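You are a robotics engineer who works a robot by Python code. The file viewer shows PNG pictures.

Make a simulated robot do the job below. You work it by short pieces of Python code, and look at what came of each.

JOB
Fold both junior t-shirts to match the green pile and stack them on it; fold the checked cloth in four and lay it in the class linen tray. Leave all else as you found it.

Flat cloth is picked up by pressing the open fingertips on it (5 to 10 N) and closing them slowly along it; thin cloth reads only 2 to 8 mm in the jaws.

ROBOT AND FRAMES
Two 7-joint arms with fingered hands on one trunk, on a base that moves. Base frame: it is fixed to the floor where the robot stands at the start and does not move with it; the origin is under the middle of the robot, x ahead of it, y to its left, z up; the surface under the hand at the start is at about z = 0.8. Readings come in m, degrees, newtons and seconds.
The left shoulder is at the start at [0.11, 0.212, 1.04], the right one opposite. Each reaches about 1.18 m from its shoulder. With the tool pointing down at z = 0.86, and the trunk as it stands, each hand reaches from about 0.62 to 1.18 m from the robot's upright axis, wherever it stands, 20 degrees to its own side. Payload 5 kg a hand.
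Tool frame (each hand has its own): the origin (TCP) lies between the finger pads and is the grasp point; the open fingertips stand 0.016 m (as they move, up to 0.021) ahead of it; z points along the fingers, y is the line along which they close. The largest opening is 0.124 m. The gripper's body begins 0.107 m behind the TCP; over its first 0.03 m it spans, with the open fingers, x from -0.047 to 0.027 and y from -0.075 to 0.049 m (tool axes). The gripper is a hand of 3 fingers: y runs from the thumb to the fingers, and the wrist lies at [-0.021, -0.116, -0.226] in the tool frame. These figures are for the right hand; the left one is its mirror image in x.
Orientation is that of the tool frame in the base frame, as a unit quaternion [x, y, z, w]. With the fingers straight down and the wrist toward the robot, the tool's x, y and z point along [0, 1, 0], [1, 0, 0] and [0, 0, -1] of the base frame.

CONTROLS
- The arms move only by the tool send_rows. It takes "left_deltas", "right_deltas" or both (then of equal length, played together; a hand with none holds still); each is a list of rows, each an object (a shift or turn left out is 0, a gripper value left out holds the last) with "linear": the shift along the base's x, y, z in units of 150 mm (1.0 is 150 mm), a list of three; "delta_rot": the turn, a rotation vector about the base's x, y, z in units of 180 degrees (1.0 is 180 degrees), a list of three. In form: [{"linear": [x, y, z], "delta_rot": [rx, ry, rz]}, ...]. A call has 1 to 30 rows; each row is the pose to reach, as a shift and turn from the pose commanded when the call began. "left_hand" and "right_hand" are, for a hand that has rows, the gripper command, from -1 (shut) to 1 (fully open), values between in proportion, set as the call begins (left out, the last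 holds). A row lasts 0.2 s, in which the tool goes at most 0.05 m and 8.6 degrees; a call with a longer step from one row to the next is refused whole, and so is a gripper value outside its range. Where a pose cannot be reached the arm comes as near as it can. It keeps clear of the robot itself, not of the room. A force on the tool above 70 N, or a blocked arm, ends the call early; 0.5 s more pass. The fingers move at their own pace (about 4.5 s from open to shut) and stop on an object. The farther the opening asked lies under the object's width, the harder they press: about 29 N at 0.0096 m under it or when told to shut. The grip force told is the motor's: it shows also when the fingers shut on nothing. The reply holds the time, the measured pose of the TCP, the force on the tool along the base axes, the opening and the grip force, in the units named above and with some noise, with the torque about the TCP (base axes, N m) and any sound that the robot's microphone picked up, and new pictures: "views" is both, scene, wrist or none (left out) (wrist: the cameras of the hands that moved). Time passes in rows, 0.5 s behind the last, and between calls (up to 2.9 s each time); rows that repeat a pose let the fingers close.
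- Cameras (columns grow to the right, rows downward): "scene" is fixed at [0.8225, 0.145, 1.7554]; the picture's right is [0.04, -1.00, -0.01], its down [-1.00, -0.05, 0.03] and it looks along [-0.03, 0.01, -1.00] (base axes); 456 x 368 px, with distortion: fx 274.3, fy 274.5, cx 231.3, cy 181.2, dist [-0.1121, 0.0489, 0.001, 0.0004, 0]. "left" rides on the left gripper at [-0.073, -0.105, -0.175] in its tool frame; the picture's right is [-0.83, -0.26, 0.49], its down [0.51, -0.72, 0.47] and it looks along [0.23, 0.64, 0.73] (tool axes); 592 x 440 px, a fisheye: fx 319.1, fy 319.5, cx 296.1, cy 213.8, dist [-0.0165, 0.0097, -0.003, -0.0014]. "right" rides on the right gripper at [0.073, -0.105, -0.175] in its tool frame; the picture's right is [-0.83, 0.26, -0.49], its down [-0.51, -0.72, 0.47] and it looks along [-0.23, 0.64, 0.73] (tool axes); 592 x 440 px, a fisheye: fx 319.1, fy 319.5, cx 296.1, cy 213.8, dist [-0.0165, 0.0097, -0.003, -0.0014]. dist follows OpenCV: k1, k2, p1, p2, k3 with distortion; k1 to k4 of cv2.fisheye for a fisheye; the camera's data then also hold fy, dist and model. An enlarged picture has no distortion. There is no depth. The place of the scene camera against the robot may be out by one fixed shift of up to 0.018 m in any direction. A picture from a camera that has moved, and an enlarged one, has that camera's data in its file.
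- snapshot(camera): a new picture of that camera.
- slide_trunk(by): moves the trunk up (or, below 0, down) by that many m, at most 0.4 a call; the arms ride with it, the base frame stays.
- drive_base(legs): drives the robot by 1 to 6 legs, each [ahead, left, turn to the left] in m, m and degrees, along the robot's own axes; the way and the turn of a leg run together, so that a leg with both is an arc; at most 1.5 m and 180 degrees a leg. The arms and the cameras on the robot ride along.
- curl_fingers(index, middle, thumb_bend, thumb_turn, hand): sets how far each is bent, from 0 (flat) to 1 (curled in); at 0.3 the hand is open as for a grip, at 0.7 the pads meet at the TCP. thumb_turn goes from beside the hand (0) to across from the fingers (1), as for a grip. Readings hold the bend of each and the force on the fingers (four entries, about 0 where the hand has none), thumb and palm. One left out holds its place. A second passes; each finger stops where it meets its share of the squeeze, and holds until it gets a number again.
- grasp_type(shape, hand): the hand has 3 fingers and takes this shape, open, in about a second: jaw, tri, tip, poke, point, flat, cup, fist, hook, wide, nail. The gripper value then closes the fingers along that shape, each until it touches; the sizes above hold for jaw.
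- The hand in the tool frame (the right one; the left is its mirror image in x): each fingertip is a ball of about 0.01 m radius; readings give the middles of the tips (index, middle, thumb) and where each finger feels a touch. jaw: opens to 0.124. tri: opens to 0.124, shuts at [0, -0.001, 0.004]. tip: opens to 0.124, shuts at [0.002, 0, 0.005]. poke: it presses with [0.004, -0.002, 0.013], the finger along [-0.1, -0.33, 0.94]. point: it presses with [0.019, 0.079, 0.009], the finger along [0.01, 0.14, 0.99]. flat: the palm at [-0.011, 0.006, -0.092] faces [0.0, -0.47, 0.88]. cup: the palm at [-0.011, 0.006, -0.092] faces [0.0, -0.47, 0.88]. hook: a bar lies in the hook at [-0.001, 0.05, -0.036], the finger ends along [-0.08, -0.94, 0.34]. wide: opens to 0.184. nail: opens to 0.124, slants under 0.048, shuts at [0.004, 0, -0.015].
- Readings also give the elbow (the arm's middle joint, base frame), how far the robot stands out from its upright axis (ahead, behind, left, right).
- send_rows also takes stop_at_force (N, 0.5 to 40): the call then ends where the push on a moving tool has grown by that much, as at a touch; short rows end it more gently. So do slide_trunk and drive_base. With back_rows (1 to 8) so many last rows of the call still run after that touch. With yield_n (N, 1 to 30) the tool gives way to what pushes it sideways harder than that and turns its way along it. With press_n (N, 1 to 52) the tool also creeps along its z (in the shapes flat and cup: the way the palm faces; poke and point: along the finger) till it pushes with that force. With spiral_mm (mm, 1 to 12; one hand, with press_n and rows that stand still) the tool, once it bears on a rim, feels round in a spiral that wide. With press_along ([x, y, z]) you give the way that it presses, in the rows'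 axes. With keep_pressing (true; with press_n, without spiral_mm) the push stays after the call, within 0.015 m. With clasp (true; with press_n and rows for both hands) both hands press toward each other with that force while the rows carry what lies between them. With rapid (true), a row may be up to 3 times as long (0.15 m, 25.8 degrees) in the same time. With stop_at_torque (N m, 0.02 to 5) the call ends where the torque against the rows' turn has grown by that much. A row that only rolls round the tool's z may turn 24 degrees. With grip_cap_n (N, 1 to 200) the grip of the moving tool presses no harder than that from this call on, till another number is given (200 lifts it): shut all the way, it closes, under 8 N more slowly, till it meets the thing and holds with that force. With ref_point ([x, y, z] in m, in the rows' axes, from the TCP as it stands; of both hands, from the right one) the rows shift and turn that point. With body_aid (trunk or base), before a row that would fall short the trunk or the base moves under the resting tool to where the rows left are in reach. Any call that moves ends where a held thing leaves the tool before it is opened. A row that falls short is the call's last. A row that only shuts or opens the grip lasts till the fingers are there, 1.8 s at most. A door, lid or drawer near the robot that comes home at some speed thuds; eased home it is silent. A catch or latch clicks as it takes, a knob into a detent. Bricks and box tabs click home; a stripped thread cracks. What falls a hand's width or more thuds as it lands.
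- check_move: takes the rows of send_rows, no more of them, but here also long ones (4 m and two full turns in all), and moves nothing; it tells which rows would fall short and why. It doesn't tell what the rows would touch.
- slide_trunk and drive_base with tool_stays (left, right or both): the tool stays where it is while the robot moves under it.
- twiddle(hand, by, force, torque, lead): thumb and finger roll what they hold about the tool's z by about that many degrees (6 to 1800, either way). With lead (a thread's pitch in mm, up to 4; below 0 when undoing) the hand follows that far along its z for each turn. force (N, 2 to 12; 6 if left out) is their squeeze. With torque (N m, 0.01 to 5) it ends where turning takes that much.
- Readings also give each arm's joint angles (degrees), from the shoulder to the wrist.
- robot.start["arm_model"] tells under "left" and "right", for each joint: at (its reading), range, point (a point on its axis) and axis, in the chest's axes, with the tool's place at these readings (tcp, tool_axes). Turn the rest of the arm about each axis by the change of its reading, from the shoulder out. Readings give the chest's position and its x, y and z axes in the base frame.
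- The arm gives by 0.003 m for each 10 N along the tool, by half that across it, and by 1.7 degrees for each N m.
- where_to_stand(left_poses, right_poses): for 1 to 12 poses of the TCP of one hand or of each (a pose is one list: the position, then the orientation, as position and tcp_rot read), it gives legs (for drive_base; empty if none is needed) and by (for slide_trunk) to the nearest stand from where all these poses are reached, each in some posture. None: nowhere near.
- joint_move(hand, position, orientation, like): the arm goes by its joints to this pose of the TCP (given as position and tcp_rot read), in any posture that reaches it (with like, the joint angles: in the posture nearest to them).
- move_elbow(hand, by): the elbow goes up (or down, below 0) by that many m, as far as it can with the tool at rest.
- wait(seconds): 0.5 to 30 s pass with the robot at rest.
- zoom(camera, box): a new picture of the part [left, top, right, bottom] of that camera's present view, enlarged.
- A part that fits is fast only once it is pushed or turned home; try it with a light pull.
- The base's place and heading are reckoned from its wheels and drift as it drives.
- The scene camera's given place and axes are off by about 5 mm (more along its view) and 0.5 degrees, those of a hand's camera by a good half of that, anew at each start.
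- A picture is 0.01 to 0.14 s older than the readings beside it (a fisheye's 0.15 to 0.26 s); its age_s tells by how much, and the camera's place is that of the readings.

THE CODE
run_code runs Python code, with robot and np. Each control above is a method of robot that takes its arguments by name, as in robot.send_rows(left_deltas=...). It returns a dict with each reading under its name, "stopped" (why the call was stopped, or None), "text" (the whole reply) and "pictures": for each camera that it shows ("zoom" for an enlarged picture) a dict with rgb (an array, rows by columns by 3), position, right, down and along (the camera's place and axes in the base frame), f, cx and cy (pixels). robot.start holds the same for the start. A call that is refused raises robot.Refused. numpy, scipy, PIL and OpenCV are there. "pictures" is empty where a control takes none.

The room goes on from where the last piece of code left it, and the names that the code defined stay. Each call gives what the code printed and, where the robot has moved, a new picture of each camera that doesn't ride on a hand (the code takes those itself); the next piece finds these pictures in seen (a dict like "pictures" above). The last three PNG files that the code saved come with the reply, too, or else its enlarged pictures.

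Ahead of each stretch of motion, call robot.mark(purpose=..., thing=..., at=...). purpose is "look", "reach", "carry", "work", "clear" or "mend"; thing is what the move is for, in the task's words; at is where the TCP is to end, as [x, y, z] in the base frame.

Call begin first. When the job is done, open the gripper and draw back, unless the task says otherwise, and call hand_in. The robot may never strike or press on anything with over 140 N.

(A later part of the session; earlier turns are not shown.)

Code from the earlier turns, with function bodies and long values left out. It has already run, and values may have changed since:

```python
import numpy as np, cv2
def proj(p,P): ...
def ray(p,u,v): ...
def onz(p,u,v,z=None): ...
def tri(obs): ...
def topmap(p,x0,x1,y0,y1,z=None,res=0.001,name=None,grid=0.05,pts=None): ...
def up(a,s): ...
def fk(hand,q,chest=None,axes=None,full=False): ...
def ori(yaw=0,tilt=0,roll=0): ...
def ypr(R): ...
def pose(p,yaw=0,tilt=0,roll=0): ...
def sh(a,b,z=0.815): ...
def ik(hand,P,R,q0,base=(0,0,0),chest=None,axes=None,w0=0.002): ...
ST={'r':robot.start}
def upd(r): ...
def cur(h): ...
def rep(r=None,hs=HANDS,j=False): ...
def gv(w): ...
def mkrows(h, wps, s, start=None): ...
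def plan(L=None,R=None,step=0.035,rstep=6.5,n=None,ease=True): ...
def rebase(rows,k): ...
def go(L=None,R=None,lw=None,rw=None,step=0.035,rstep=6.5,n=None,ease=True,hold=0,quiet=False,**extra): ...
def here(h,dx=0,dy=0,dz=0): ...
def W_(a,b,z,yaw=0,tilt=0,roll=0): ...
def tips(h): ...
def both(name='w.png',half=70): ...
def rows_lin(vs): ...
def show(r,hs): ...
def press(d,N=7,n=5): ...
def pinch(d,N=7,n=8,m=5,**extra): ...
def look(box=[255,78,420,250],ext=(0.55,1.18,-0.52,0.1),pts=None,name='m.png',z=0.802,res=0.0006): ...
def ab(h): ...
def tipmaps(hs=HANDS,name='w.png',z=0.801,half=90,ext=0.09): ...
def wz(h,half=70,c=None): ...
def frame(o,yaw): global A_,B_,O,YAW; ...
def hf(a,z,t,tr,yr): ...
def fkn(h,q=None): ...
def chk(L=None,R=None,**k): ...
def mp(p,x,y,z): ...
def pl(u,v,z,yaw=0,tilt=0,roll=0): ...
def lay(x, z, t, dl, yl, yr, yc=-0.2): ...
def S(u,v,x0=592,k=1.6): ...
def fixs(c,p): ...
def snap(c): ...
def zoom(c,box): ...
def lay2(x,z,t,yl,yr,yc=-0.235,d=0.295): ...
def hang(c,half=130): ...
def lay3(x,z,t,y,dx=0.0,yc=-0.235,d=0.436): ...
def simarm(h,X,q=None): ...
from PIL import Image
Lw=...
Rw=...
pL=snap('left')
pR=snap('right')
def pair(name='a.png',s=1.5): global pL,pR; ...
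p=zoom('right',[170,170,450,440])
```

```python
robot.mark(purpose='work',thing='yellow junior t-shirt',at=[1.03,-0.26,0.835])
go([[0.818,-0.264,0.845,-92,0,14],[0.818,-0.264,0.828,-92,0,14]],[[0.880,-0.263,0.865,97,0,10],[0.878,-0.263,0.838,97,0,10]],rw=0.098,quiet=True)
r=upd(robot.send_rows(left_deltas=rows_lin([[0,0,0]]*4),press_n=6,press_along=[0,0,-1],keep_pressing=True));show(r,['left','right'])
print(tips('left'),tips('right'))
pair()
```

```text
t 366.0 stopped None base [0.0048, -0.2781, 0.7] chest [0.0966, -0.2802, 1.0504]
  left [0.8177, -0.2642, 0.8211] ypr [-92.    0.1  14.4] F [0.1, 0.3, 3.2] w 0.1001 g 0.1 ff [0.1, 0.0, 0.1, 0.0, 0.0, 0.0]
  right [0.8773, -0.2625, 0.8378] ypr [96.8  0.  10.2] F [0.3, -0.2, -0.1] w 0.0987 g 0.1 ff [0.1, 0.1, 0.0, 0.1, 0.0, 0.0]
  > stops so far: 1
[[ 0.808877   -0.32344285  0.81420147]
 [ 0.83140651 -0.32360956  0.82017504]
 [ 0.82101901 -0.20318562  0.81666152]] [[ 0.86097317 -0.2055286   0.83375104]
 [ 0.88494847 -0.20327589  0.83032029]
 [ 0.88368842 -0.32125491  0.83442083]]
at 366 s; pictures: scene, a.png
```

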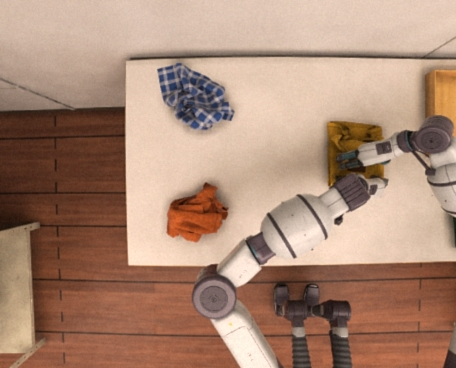

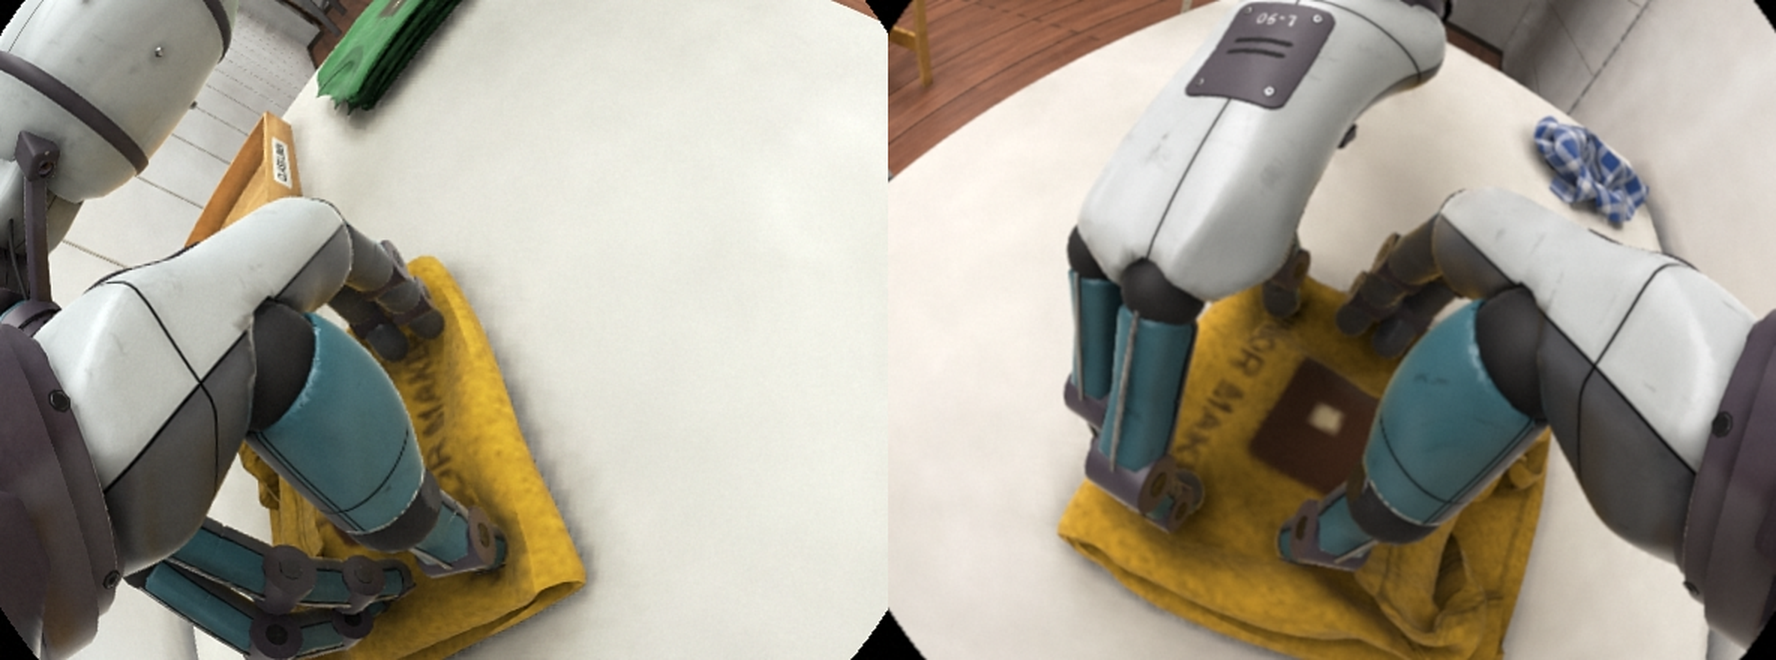

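```python
Rw=[[0.895,-0.262,0.834,95,0,8],[0.97,-0.260,0.835,90,0,5],[1.035,-0.258,0.836,88,0,5],[1.05,-0.27,0.88,85,0,5]]
if chk(None,Rw,step=0.018):
    go(None,Rw,step=0.018)
rep(hs=['left'])
pair()
look([300,95,410,205], ext=(0.74,1.10,-0.44,-0.10),z=0.825,res=0.0004)
```

```text
right lowest elbow [ 0.579 -0.606  1.015] last [ 0.589 -0.437  1.069] q [131.  -0. -79.  12. 116. -87. -71.] lowest wrist 1.054 err 0.051
14 rows: right hand would fall short: row 8, 9, 10, 11, 12, 13, 14 (row 8: the arm is stretched; short by 0.012 m and 0.0 degrees; no clear posture reaches the last pose from here; it does with the base 0.1 m ahead and 0.0 to the left and the trunk moved by -0.15; with body_aid the robot looks for a place from which the rows are in reach)
right fingertips at the last pose, as now bent (base frame): [[1.046, -0.211, 0.875], [1.071, -0.214, 0.873], [1.045, -0.329, 0.876]]
t 366.0 stopped None base [0.0048, -0.2781, 0.7] chest [0.0966, -0.2802, 1.0504]
  left [0.8177, -0.2642, 0.8211] ypr [-92.    0.1  14.4] F [0.1, 0.3, 3.2] w 0.1001 g 0.1 ff [0.1, 0.0, 0.1, 0.0, 0.0, 0.0]
at 366 s; pictures: scene, a.png, m.png
```

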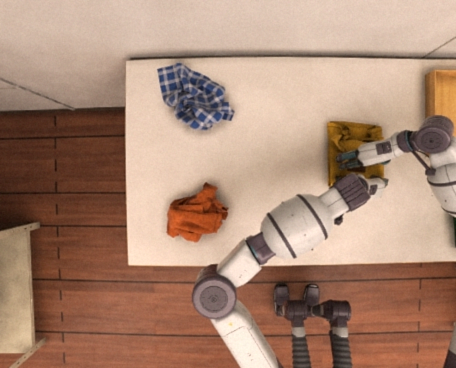

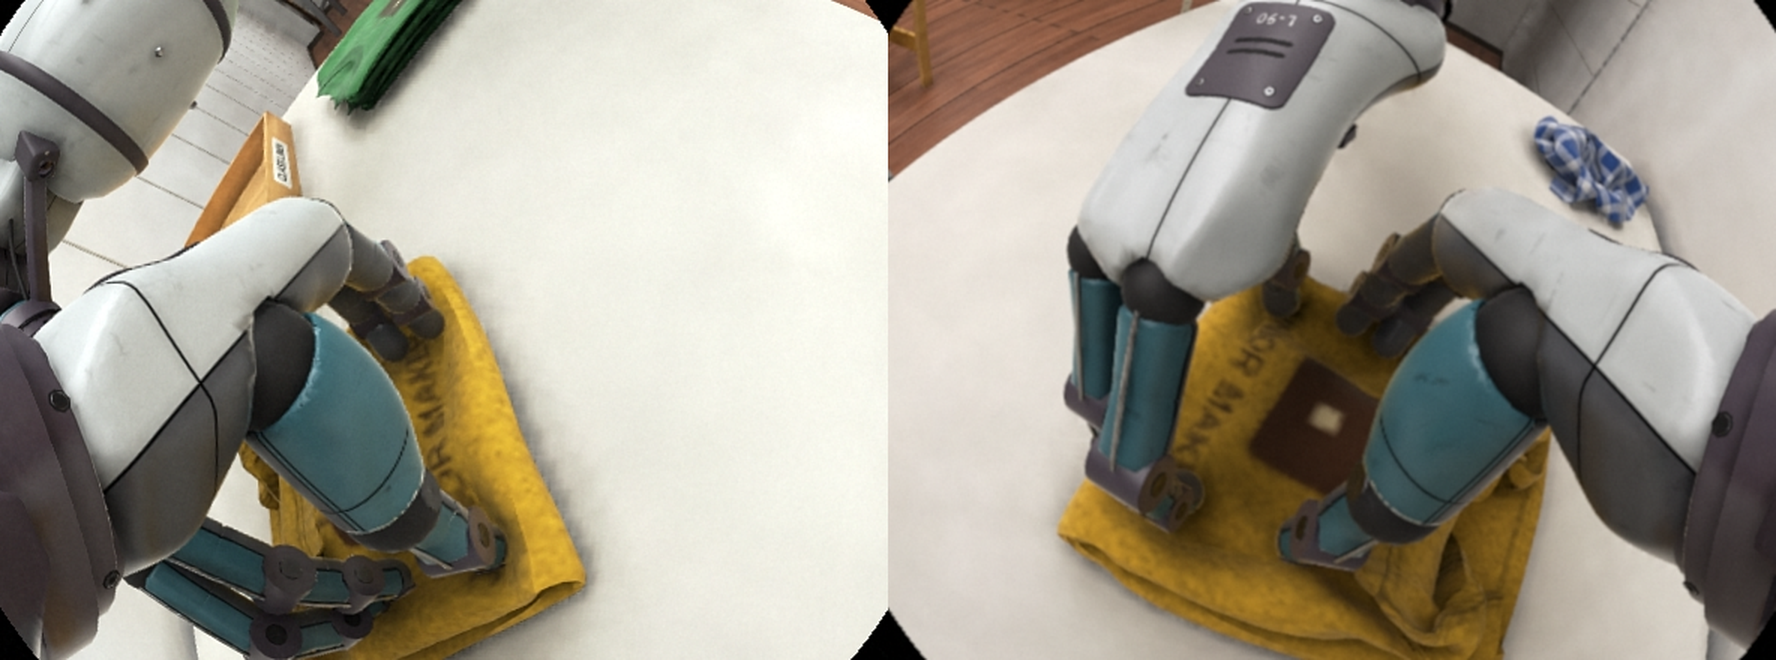

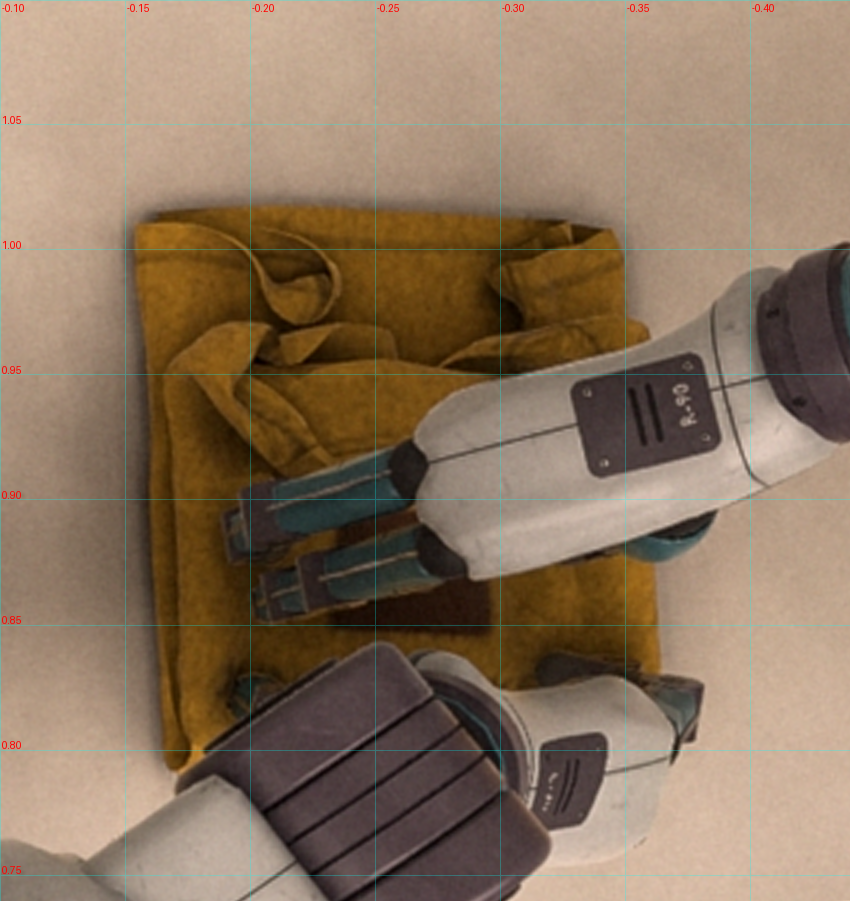

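```python
Rw=[[0.895,-0.262,0.834,95,0,7],[0.97,-0.260,0.835,88,0,-6],[1.03,-0.258,0.836,84,0,-16],[1.045,-0.27,0.88,80,0,-20]]
if chk(None,Rw,step=0.018):
    go(None,Rw,step=0.018)
    rep(hs=['left'])
    pair()
    look([300,95,410,205], ext=(0.74,1.10,-0.44,-0.10),z=0.825,res=0.0004)
```

```text
right lowest elbow [ 0.579 -0.607  1.015] last [ 0.584 -0.588  1.049] q [129.  16. -82.  50. 102. -59. -57.] lowest wrist 1.055 err 0.000
14 rows: every row is in reach
t 370.3 stopped None base [0.0048, -0.2781, 0.7] chest [0.0963, -0.2803, 1.0505]
  right [1.0457, -0.2696, 0.8797] ypr [ 79.7   0.1 -20. ] F [-0.2, 0.1, -0.3] w 0.0987 g 0.0 ff [0.0, 0.1, 0.0, 0.0, 0.0, 0.1]
  > right joints allow a turn about the tool's z of: [140.0, -20.0]
  > stops so far: 1
t 370.3 stopped None base [0.0048, -0.2781, 0.7] chest [0.0963, -0.2803, 1.0505]
  left [0.8171, -0.2645, 0.82] ypr [-92.    0.3  14.4] F [-0.1, -0.4, 5.5] w 0.0965 g 1.4 ff [0.1, 0.1, 0.0, 0.1, 0.0, 0.0]
at 370 s; pictures: scene, a.png, m.png
```

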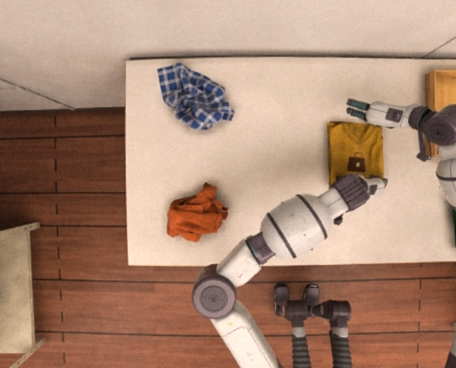

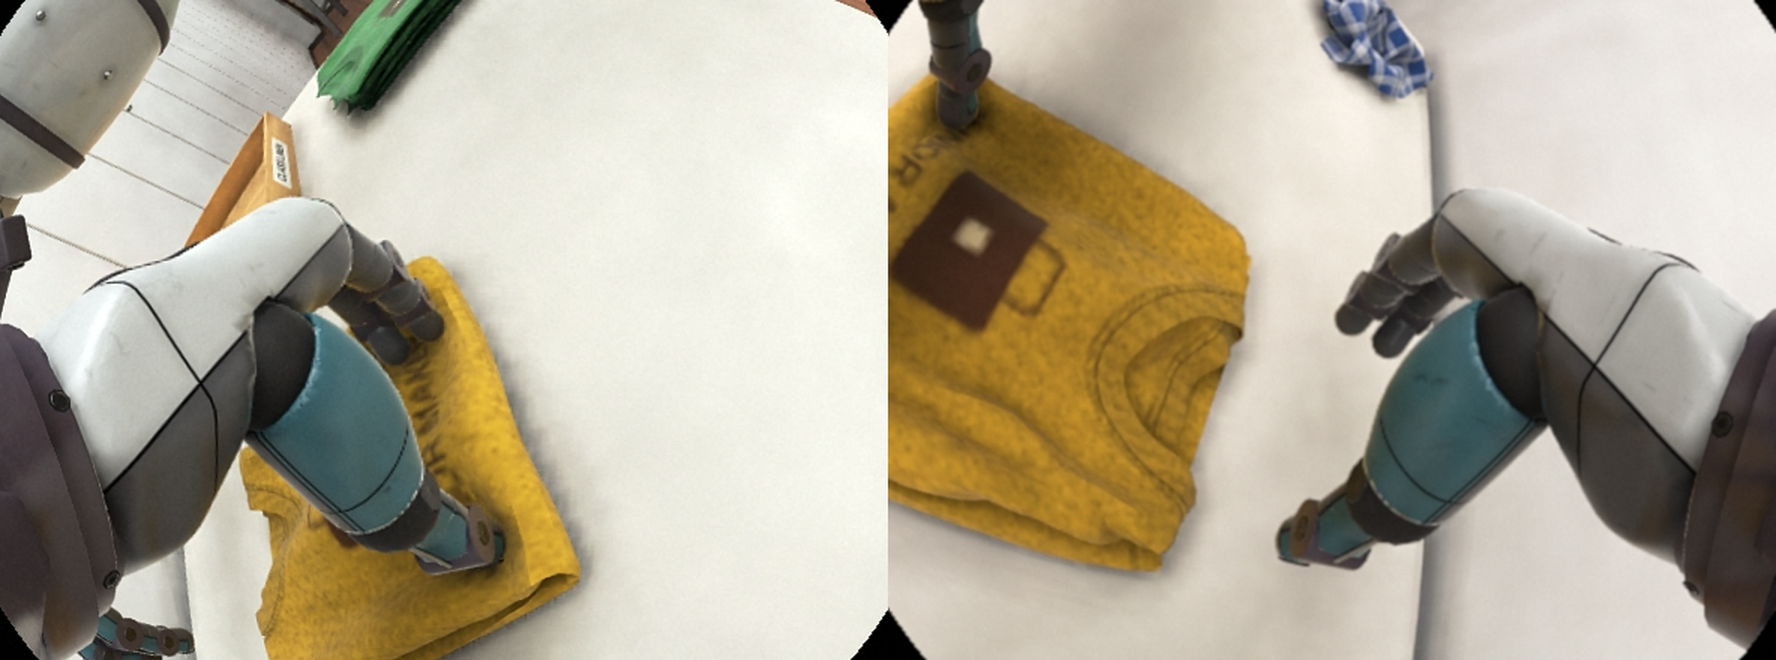

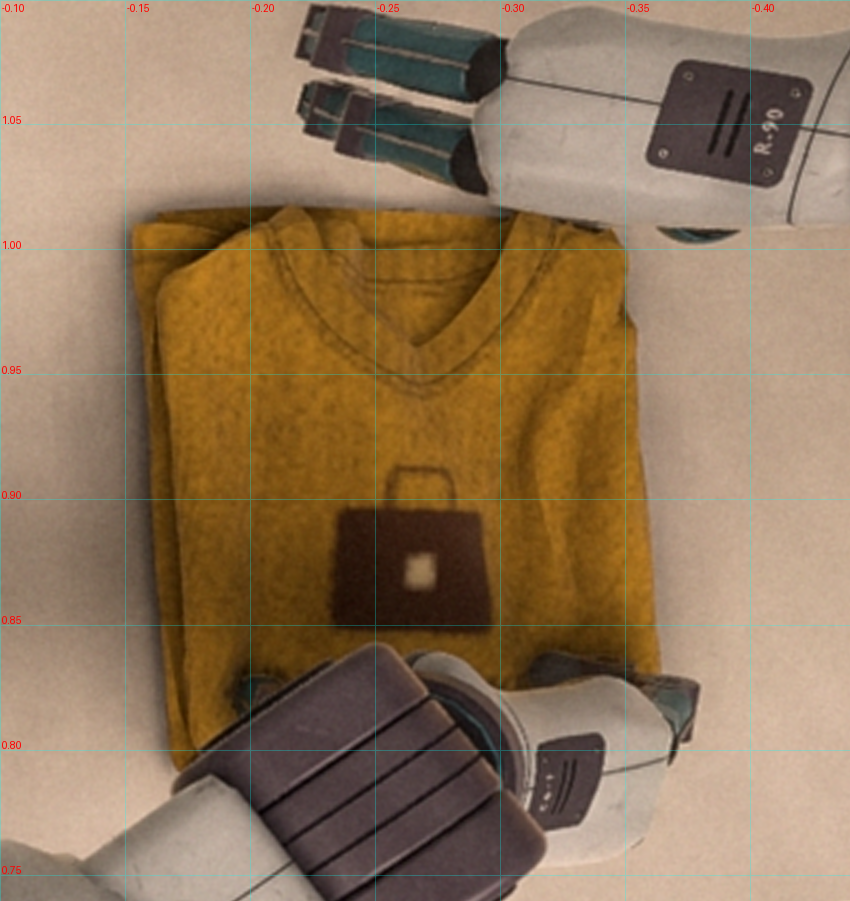

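```python
p=snap('right');topmap(p,0.80,1.06,-0.42,-0.12,z=0.803,res=0.0004,name='w.png',grid=0.02)
Lw=[[0.825,-0.26,0.87,-90,0,12],[0.93,-0.19,0.885,-85,5,6],[0.975,-0.178,0.855,-84,8,3],[0.975,-0.178,0.82,-84,8,3]]
Rw=[[1.03,-0.30,0.885,80,2,-16],[0.99,-0.343,0.88,84,6,-6],[0.972,-0.343,0.855,86,8,-3],[0.972,-0.343,0.82,86,8,-3]]
print(chk(Lw,Rw))
```

```text
left lowest elbow [0.553 0.116 1.014] last [0.553 0.116 1.014] q [125.  26. -83.  51. 123. -69. -68.] lowest wrist 1.028 err 0.000
right lowest elbow [ 0.563 -0.655  0.992] last [ 0.563 -0.655  0.992] q [121.  24. -75.  52. 116. -71. -65.] lowest wrist 1.028 err 0.000
10 rows: every row is in reach
True
at 370 s; pictures: scene, w.png
```

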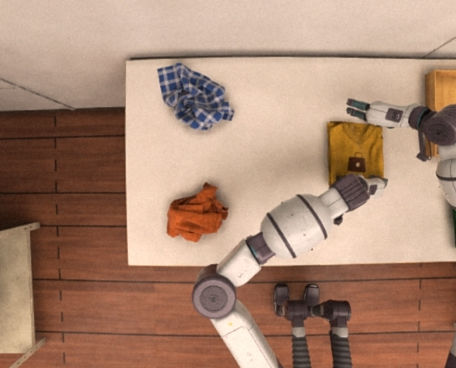

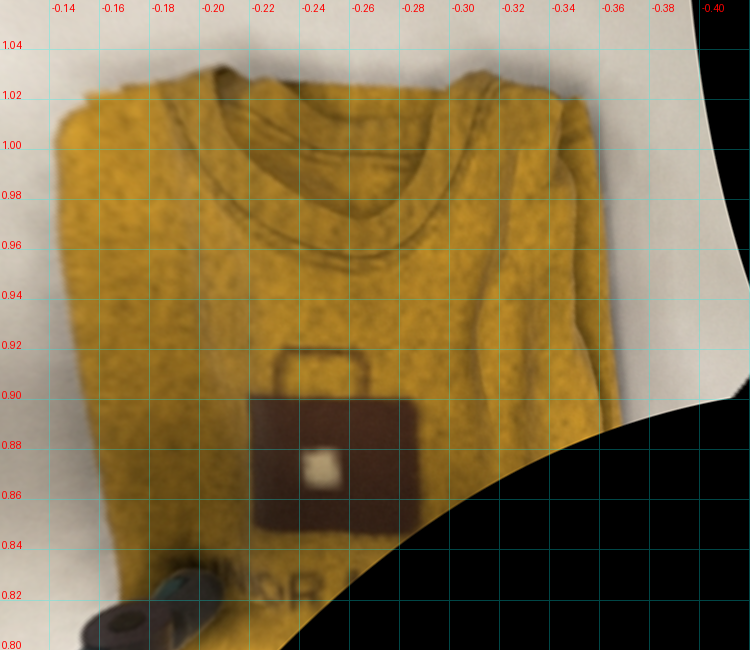

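```python
print({k:v for k,v in ST['r'].items() if 'robot' in k or 'base' in k or 'stand' in k})
def basepose():
    r=ST['r']
    for k in r:
        if k.startswith('robot x'): return np.array(r[k],float)
print(basepose())
def virt(W,B2,B1=None):
    B1=basepose() if B1 is None else np.array(B1);out=[]
    for w in W:
        w=np.array(w,float);d=np.radians(B1[2]-B2[2]);Rm=np.array([[np.cos(d),-np.sin(d)],[np.sin(d),np.cos(d)]])
        out.append(np.r_[B1[:2]+Rm@(w[:2]-B2[:2]),w[2],w[3]+B1[2]-B2[2],w[4:]])
    return out
def layside(hs=0.066,zt=0.832,ue=0.073,Lp=0.185,yw=85):
    # (u,z,roll)
    u0=ue-Lp
    pts=[(u0,zt+Lp+0.05,28),(u0+0.005,zt+Lp+0.012,28),(u0+0.06,zt+Lp-0.02,26),(u0+0.125,zt+Lp*0.62,20),(u0+0.17,zt+Lp*0.3,10),(ue,zt+0.012,3)]
    return [pl(u,hs,z,-yw,8,r) for u,z,r in pts],[pl(u,-hs,z,yw,8,-r) for u,z,r in pts]
LL,RR=layside()
for B2 in [(-0.1,-0.58,0),(-0.1,-0.58,-6),(-0.2,-0.6,0),(-0.15,-0.62,4)]:
    print(B2)
    chk([[0.97,-0.2,1.08,-84,8,28]]+virt(LL,np.array(B2)),[[0.97,-0.33,1.08,86,8,-28]]+virt(RR,np.array(B2)))
```

```text
{'robot x, y, heading': [0.0048, -0.2781, 0.7], 'stands out': [1.08, 0.3, 0.56, 0.4]}
[ 0.0048 -0.2781  0.7   ]
(-0.1, -0.58, 0)
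left lowest elbow [0.508 0.199 1.047] last [0.552 0.119 1.05 ] q [130.  27. -91.  80. 108. -47. -28.] lowest wrist 1.052 err 0.000
right lowest elbow [ 0.515 -0.753  1.005] last [ 0.515 -0.753  1.005] q [123.  38. -75.  60. 123. -83. -77.] lowest wrist 1.052 err 0.000
33 rows: every row is in reach
(-0.1, -0.58, -6)
left lowest elbow [0.509 0.198 1.047] last [0.518 0.185 1.054] q [131.  36. -92.  85. 107. -46. -25.] lowest wrist 1.052 err 0.000
right lowest elbow [ 0.554 -0.679  1.008] last [ 0.554 -0.679  1.008] q [123.  28. -76.  53. 123. -85. -79.] lowest wrist 1.052 err 0.000
31 rows: every row is in reach
(-0.2, -0.6, 0)
left lowest elbow [0.575 0.05  1.033] last [0.575 0.05  1.033] q [128.  18. -86.  56. 114. -56. -44.] lowest wrist 1.052 err 0.000
right lowest elbow [ 0.545 -0.702  1.036] last [ 0.59  -0.546  1.047] q [128.  13. -75.  12. 120. -95. -96.] lowest wrist 1.052 err 0.007
30 rows: right hand would fall short: row 30 (row 30: the arm is stretched; short by 0.009 m and 1.0 degrees; the last pose is in reach with the trunk moved by -0.05 m; with body_aid the robot looks for a place from which the rows are in reach)
left fingertips at the last pose, as now bent (base frame): [[0.99, -0.392, 0.843], [1.012, -0.383, 0.844], [0.964, -0.277, 0.829]]
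right fingertips at the last pose, as now bent (base frame): [[0.991, -0.405, 0.847], [1.016, -0.403, 0.848], [1.016, -0.52, 0.832]]
(-0.15, -0.62, 4)
left lowest elbow [0.572 0.062 1.037] last [0.572 0.062 1.037] q [128.  20. -88.  67. 113. -53. -39.] lowest wrist 1.052 err 0.000
right lowest elbow [ 0.528 -0.732  1.01 ] last [ 0.528 -0.732  1.01 ] q [123.  35. -75.  50. 123. -84. -79.] lowest wrist 1.052 err 0.000
32 rows: every row is in reach
at 370 s; pictures: scene
```

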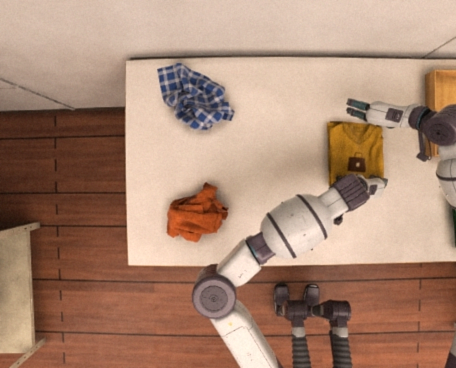

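```python
robot.mark(purpose='reach',thing='yellow junior t-shirt',at=[0.975,-0.177,0.82])
Lw=[[0.818,-0.264,0.865,-91,0,13],[0.93,-0.19,0.89,-85,5,6],[0.975,-0.1745,0.865,-85,8,3],[0.975,-0.1745,0.85,-85,8,3]]
Rw=[[1.035,-0.29,0.885,80,2,-17],[0.99,-0.343,0.885,84,6,-6],[0.972,-0.3455,0.865,87,8,-3],[0.972,-0.3455,0.85,87,8,-3]]
go(Lw,Rw,lw=0.038,rw=0.038,n=13)
print(tips('left'),tips('right'))
pair(); tipmaps(z=0.803)
```

```text
t 371.5 stopped stopped in row 4 (left hand): the held thing left the tool; the commanded pose is now the measured one base [0.0048, -0.2781, 0.7] chest [0.0968, -0.28, 1.0508]
  left [0.8231, -0.2598, 0.8663] ypr [-90.5  -0.3  12.4] F [0.1, 0.1, 0.0] w 0.0549 g 0.1 ff [0.1, 0.1, 0.0, 0.0, 0.0, 0.1]
  right [1.0308, -0.2976, 0.8839] ypr [ 80.4   2.3 -16. ] F [0.1, -0.1, -0.5] w 0.0452 g 7.3 ff [0.0, 0.1, 0.0, 0.0, 0.1, 0.0]
  > left joints allow a turn about the tool's z of: [140.0, -190.0]
  > right joints allow a turn about the tool's z of: [160.0, -30.0]
  > stops so far: 1
  > stopped in row 4 (left hand): the held thing left the tool; the commanded pose is now the measured one
[[ 0.81551158 -0.29471091  0.85940043]
 [ 0.8381314  -0.29840325  0.86395351]
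 [ 0.82503148 -0.22239336  0.86223643]] [[ 1.02969541 -0.26476829  0.87773405]
 [ 1.05228398 -0.26982379  0.88492003]
 [ 1.02644176 -0.33177724  0.87902434]]
at 372 s; pictures: scene, a.png, w.png
```

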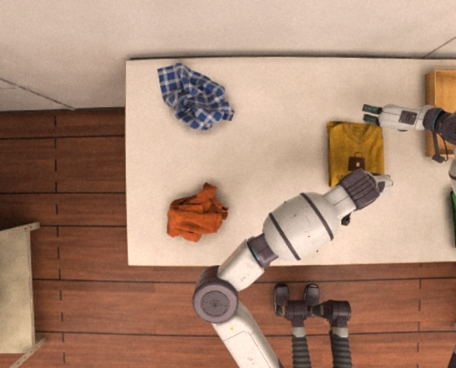

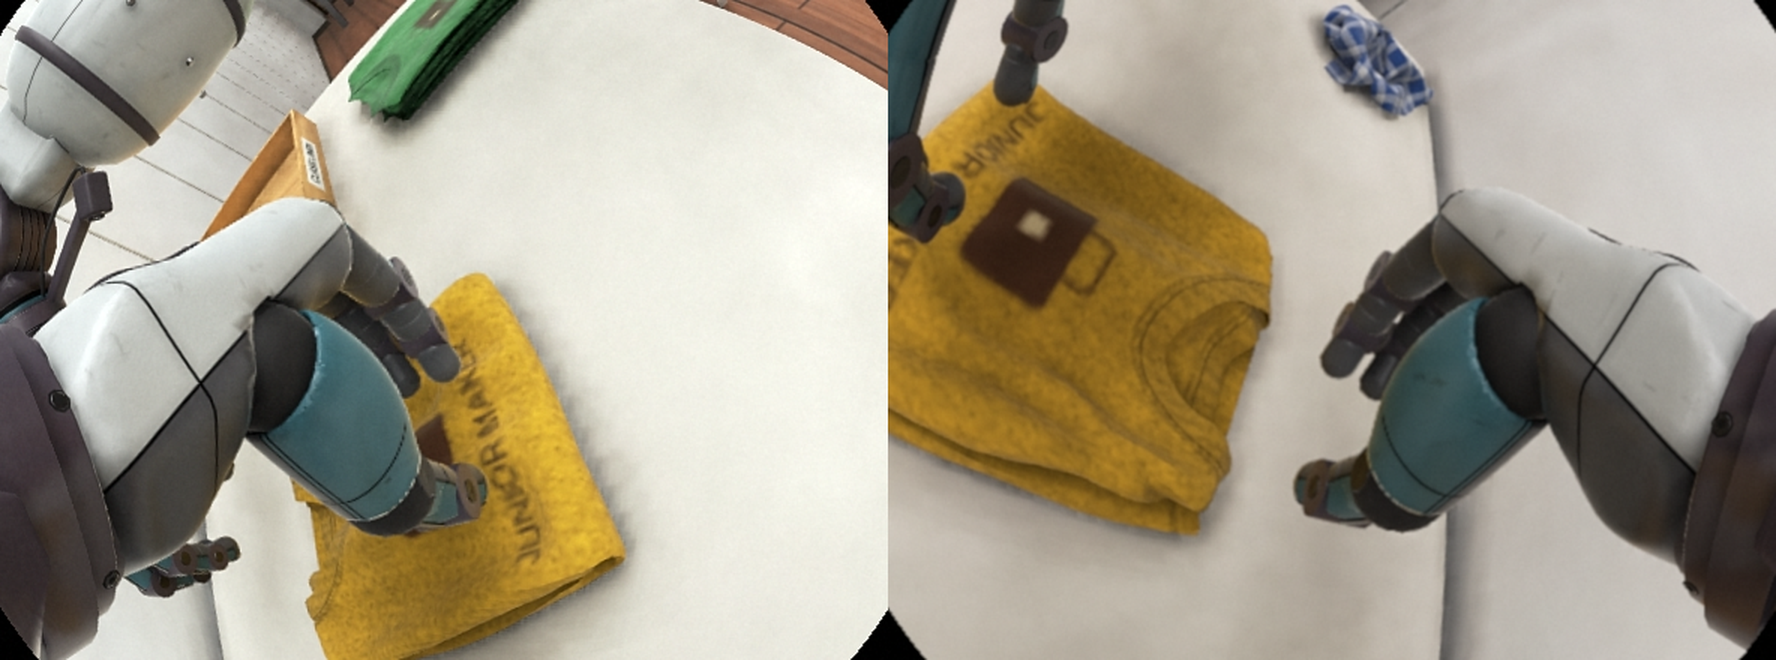

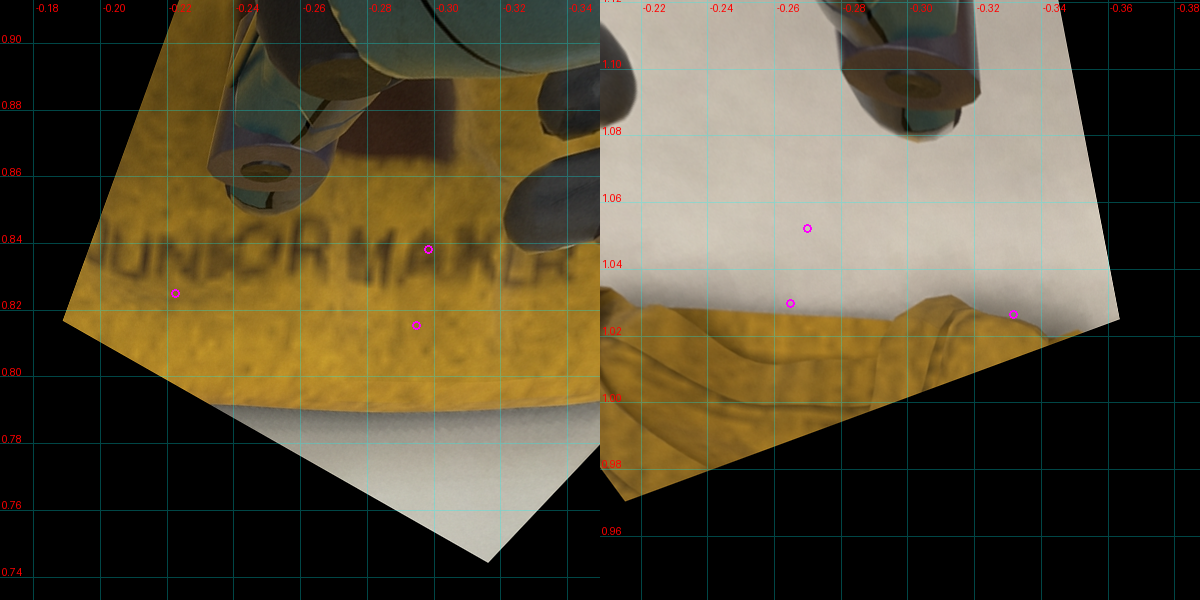

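```python
go(Lw[1:],Rw[1:],lw=0.038,rw=0.038)
print(tips('left'),tips('right'))
pair(); tipmaps(z=0.803)
```

```text
t 373.8 stopped None base [0.0048, -0.2781, 0.7] chest [0.0964, -0.2799, 1.0508]
  left [0.9747, -0.1744, 0.8504] ypr [-85.1   7.8   3.1] F [0.5, 0.0, 0.1] w 0.0389 g 0.0 ff [0.0, 0.0, 0.0, 0.0, 0.0, 0.1]
  right [0.9715, -0.3453, 0.8514] ypr [87.2  7.8 -3. ] F [-0.2, -0.2, -0.4] w 0.038 g 0.1 ff [0.0, 0.0, 0.1, 0.0, 0.0, 0.0]
  > left joints allow a turn about the tool's z of: [30.0, -210.0]
  > right joints allow a turn about the tool's z of: [210.0, -30.0]
  > stops so far: 1
[[ 0.9678001  -0.20378769  0.8482799 ]
 [ 0.99247196 -0.20166059  0.84962693]
 [ 0.97253283 -0.145184    0.84395805]] [[ 0.96379894 -0.31619233  0.84998323]
 [ 0.98911791 -0.31766399  0.8513953 ]
 [ 0.97054833 -0.37452742  0.8437959 ]]
at 374 s; pictures: scene, a.png, w.png
```

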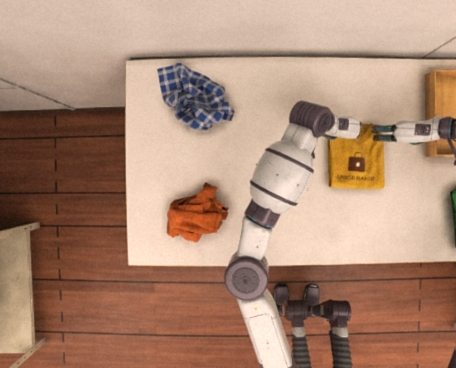

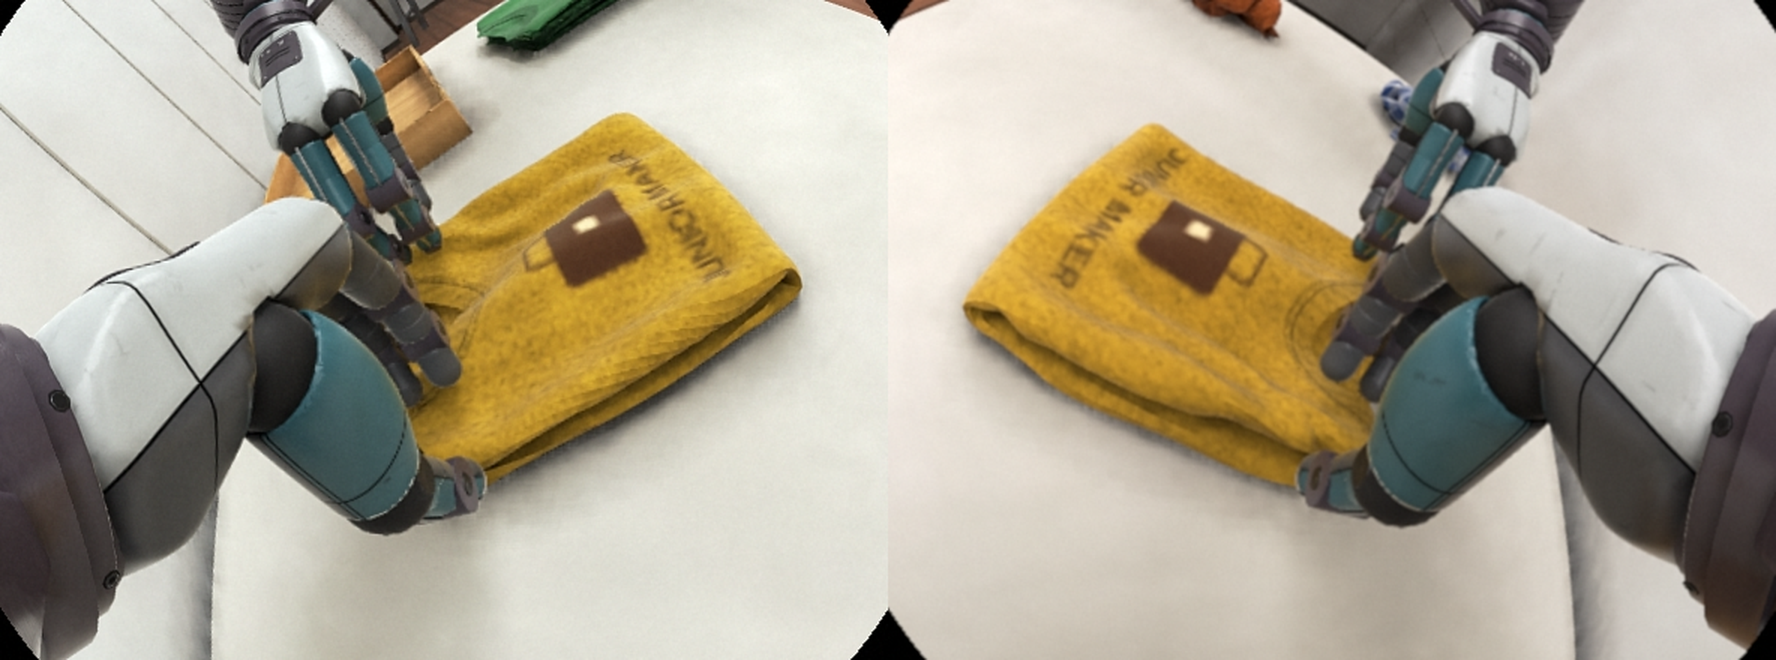

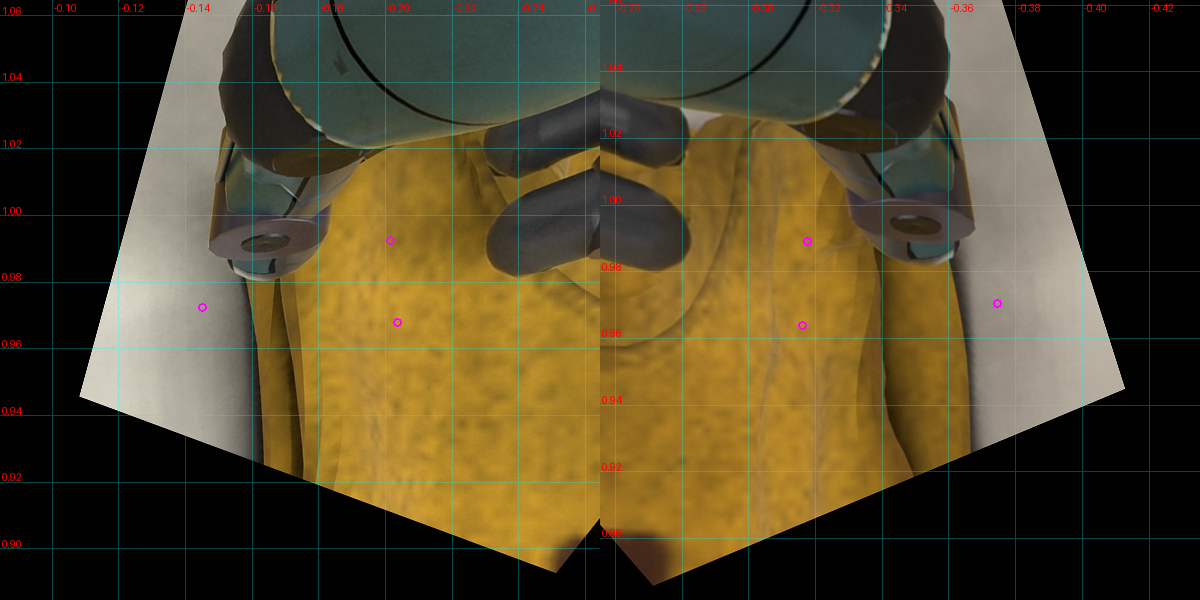

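```python
go([here('left',0,0,-0.028)],[here('right',0,0,-0.029)],step=0.012,quiet=True)
press({'left':[0,0,0],'right':[0,0,0]},N=6,n=5)
print(tips('left'),tips('right'))
both('w.png',90)
```

```text
t 376.6 stopped None base [0.0048, -0.2781, 0.7] chest [0.0955, -0.2804, 1.0509]
  left [0.9748, -0.1759, 0.8168] ypr [-85.1   7.8   3.1] F [0.2, 0.7, 4.4] w 0.0387 g 0.0 ff [0.0, 0.0, 0.0, 0.0, 2.7, 0.0]
  right [0.9714, -0.3447, 0.8163] ypr [87.   7.8 -3.1] F [0.0, -1.2, 5.8] w 0.0371 g 0.0 ff [0.1, 0.1, 0.1, 0.0, 4.1, 0.0]
  > stops so far: 1
[[ 0.96929971 -0.2063876   0.81471592]
 [ 0.99397283 -0.20272412  0.81545502]
 [ 0.97263283 -0.146684    0.81035805]] [[ 0.96500972 -0.3158886   0.81379252]
 [ 0.98907667 -0.31710155  0.8163284 ]
 [ 0.96985187 -0.37427568  0.80921959]]
at 377 s; pictures: scene, w.png
```

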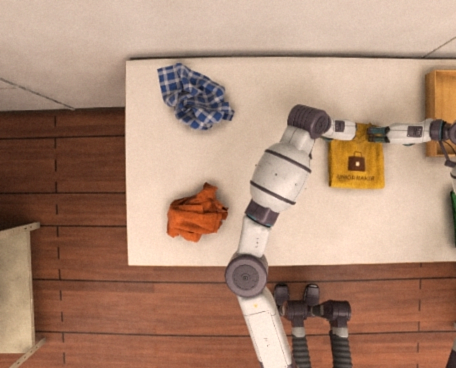

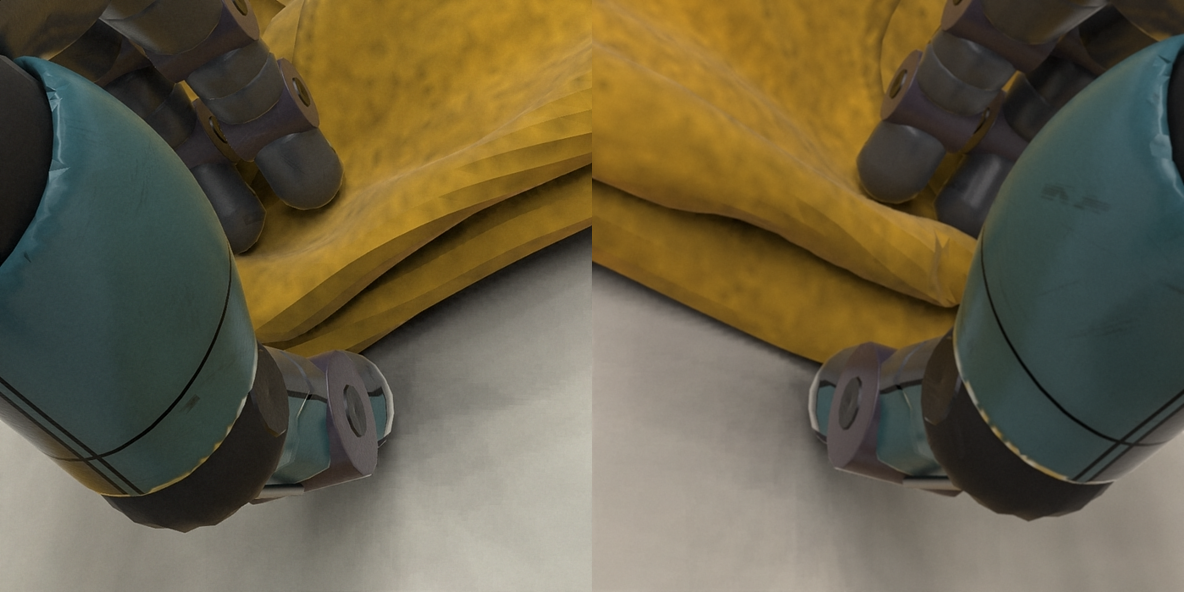

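```python
pinch({'left':[0,-0.016,0],'right':[0,0.016,0]},N=6,grip_cap_n=16)
def gap(h):
    t=tips(h);R=cur(h)[1];y=R.apply([0,1,0]);return np.round([(t[0]-t[2])@y,(t[1]-t[2])@y],4)
print(gap('left'),gap('right'))
both('w.png',90);pair()
```

```text
t 378.8 stopped None base [0.0048, -0.2781, 0.7] chest [0.0953, -0.2803, 1.0508]
  left [0.9747, -0.1924, 0.8182] ypr [-85.1   8.1   3.1] F [0.4, -0.4, 6.6] w 0.0 g 15.8 ff [0.1, 0.1, 0.1, 0.1, 0.0, 0.0]
  right [0.9717, -0.3281, 0.8179] ypr [87.1  8.  -3.2] F [0.3, 1.5, 6.6] w 0.0 g 16.4 ff [0.0, 0.1, 0.0, 0.1, 0.0, 0.0]
  > stops so far: 1
[0.0215 0.0203] [0.02  0.023]
at 379 s; pictures: scene, w.png, a.png
```

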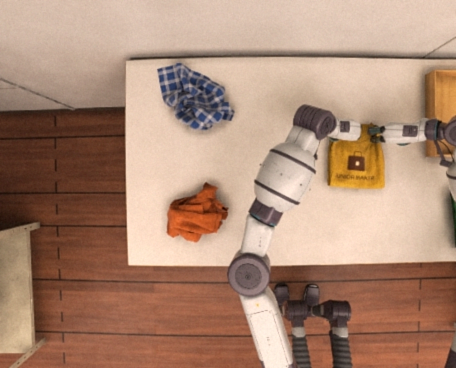

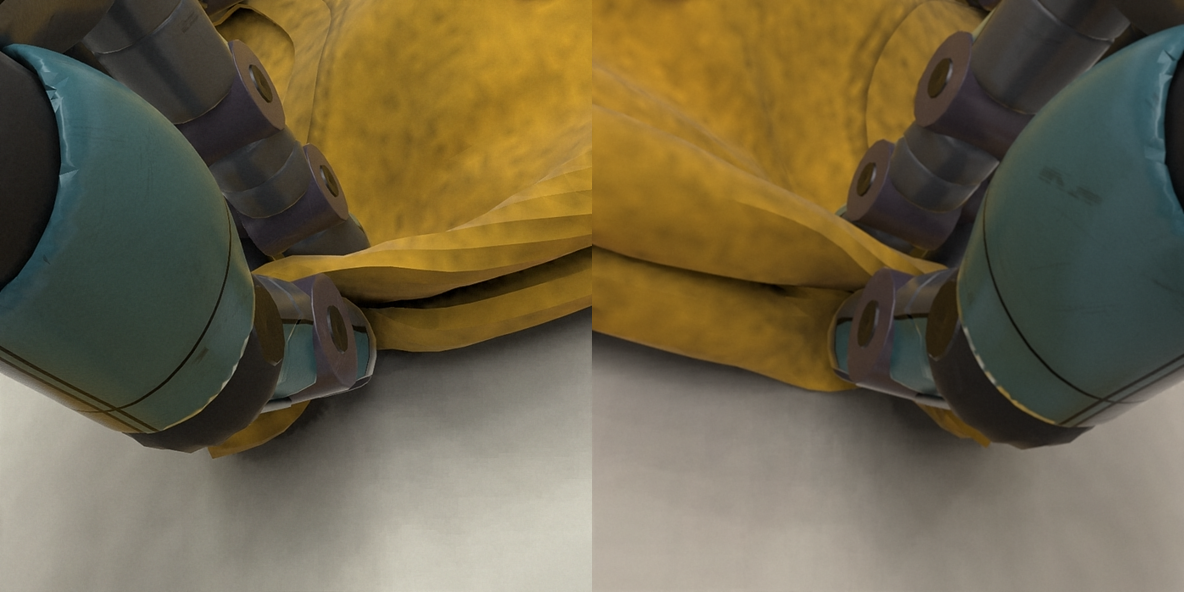

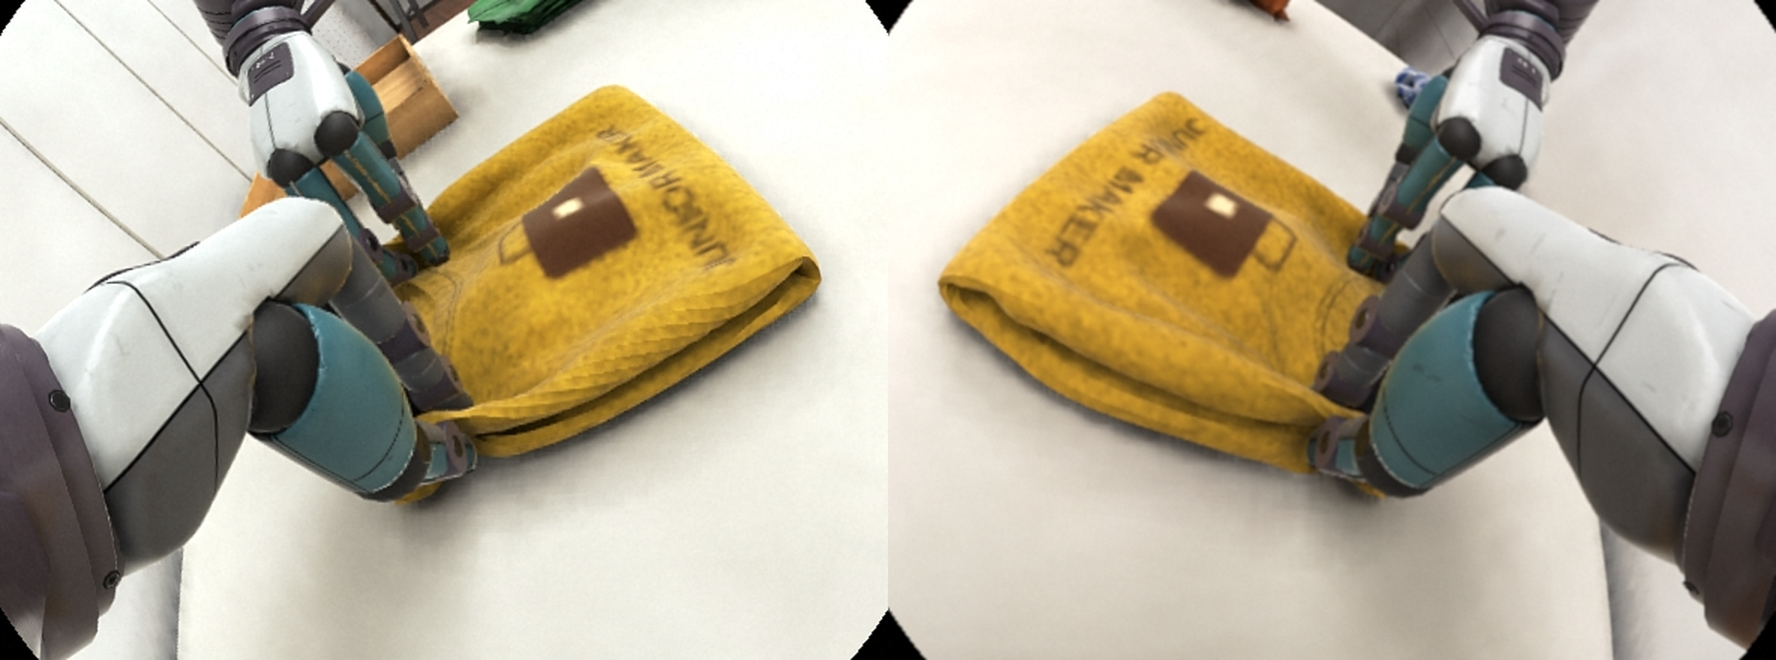

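```python
robot.mark(purpose='carry',thing='yellow junior t-shirt',at=[0.7875,-0.7315,0.845])
go([[0.972,-0.192,0.85,-85,8,6],[0.955,-0.192,0.90,-85,8,14]],[[0.969,-0.3285,0.85,87,8,-6],[0.952,-0.3285,0.90,87,8,-14]],step=0.02)
print(gap('left'),gap('right'))
pair()
```

```text
t 381.1 stopped None base [0.0048, -0.2781, 0.7] chest [0.0968, -0.2802, 1.0507]
  left [0.9556, -0.1917, 0.8954] ypr [-84.8   7.9  13.9] F [0.4, 0.0, -0.2] w 0.0 g 16.0 ff [0.1, 0.1, 0.0, 0.0, 0.0, 0.0]
  right [0.9522, -0.3294, 0.8954] ypr [ 86.8   8.  -13.7] F [-0.1, -0.1, -0.6] w 0.0 g 15.8 ff [0.0, 0.0, 0.1, 0.1, 0.1, 0.0]
  > left joints allow a turn about the tool's z of: [110.0, -220.0]
  > right joints allow a turn about the tool's z of: [220.0, -110.0]
  > stops so far: 1
[0.0189 0.0195] [0.0191 0.0211]
at 381 s; pictures: scene, a.png
```

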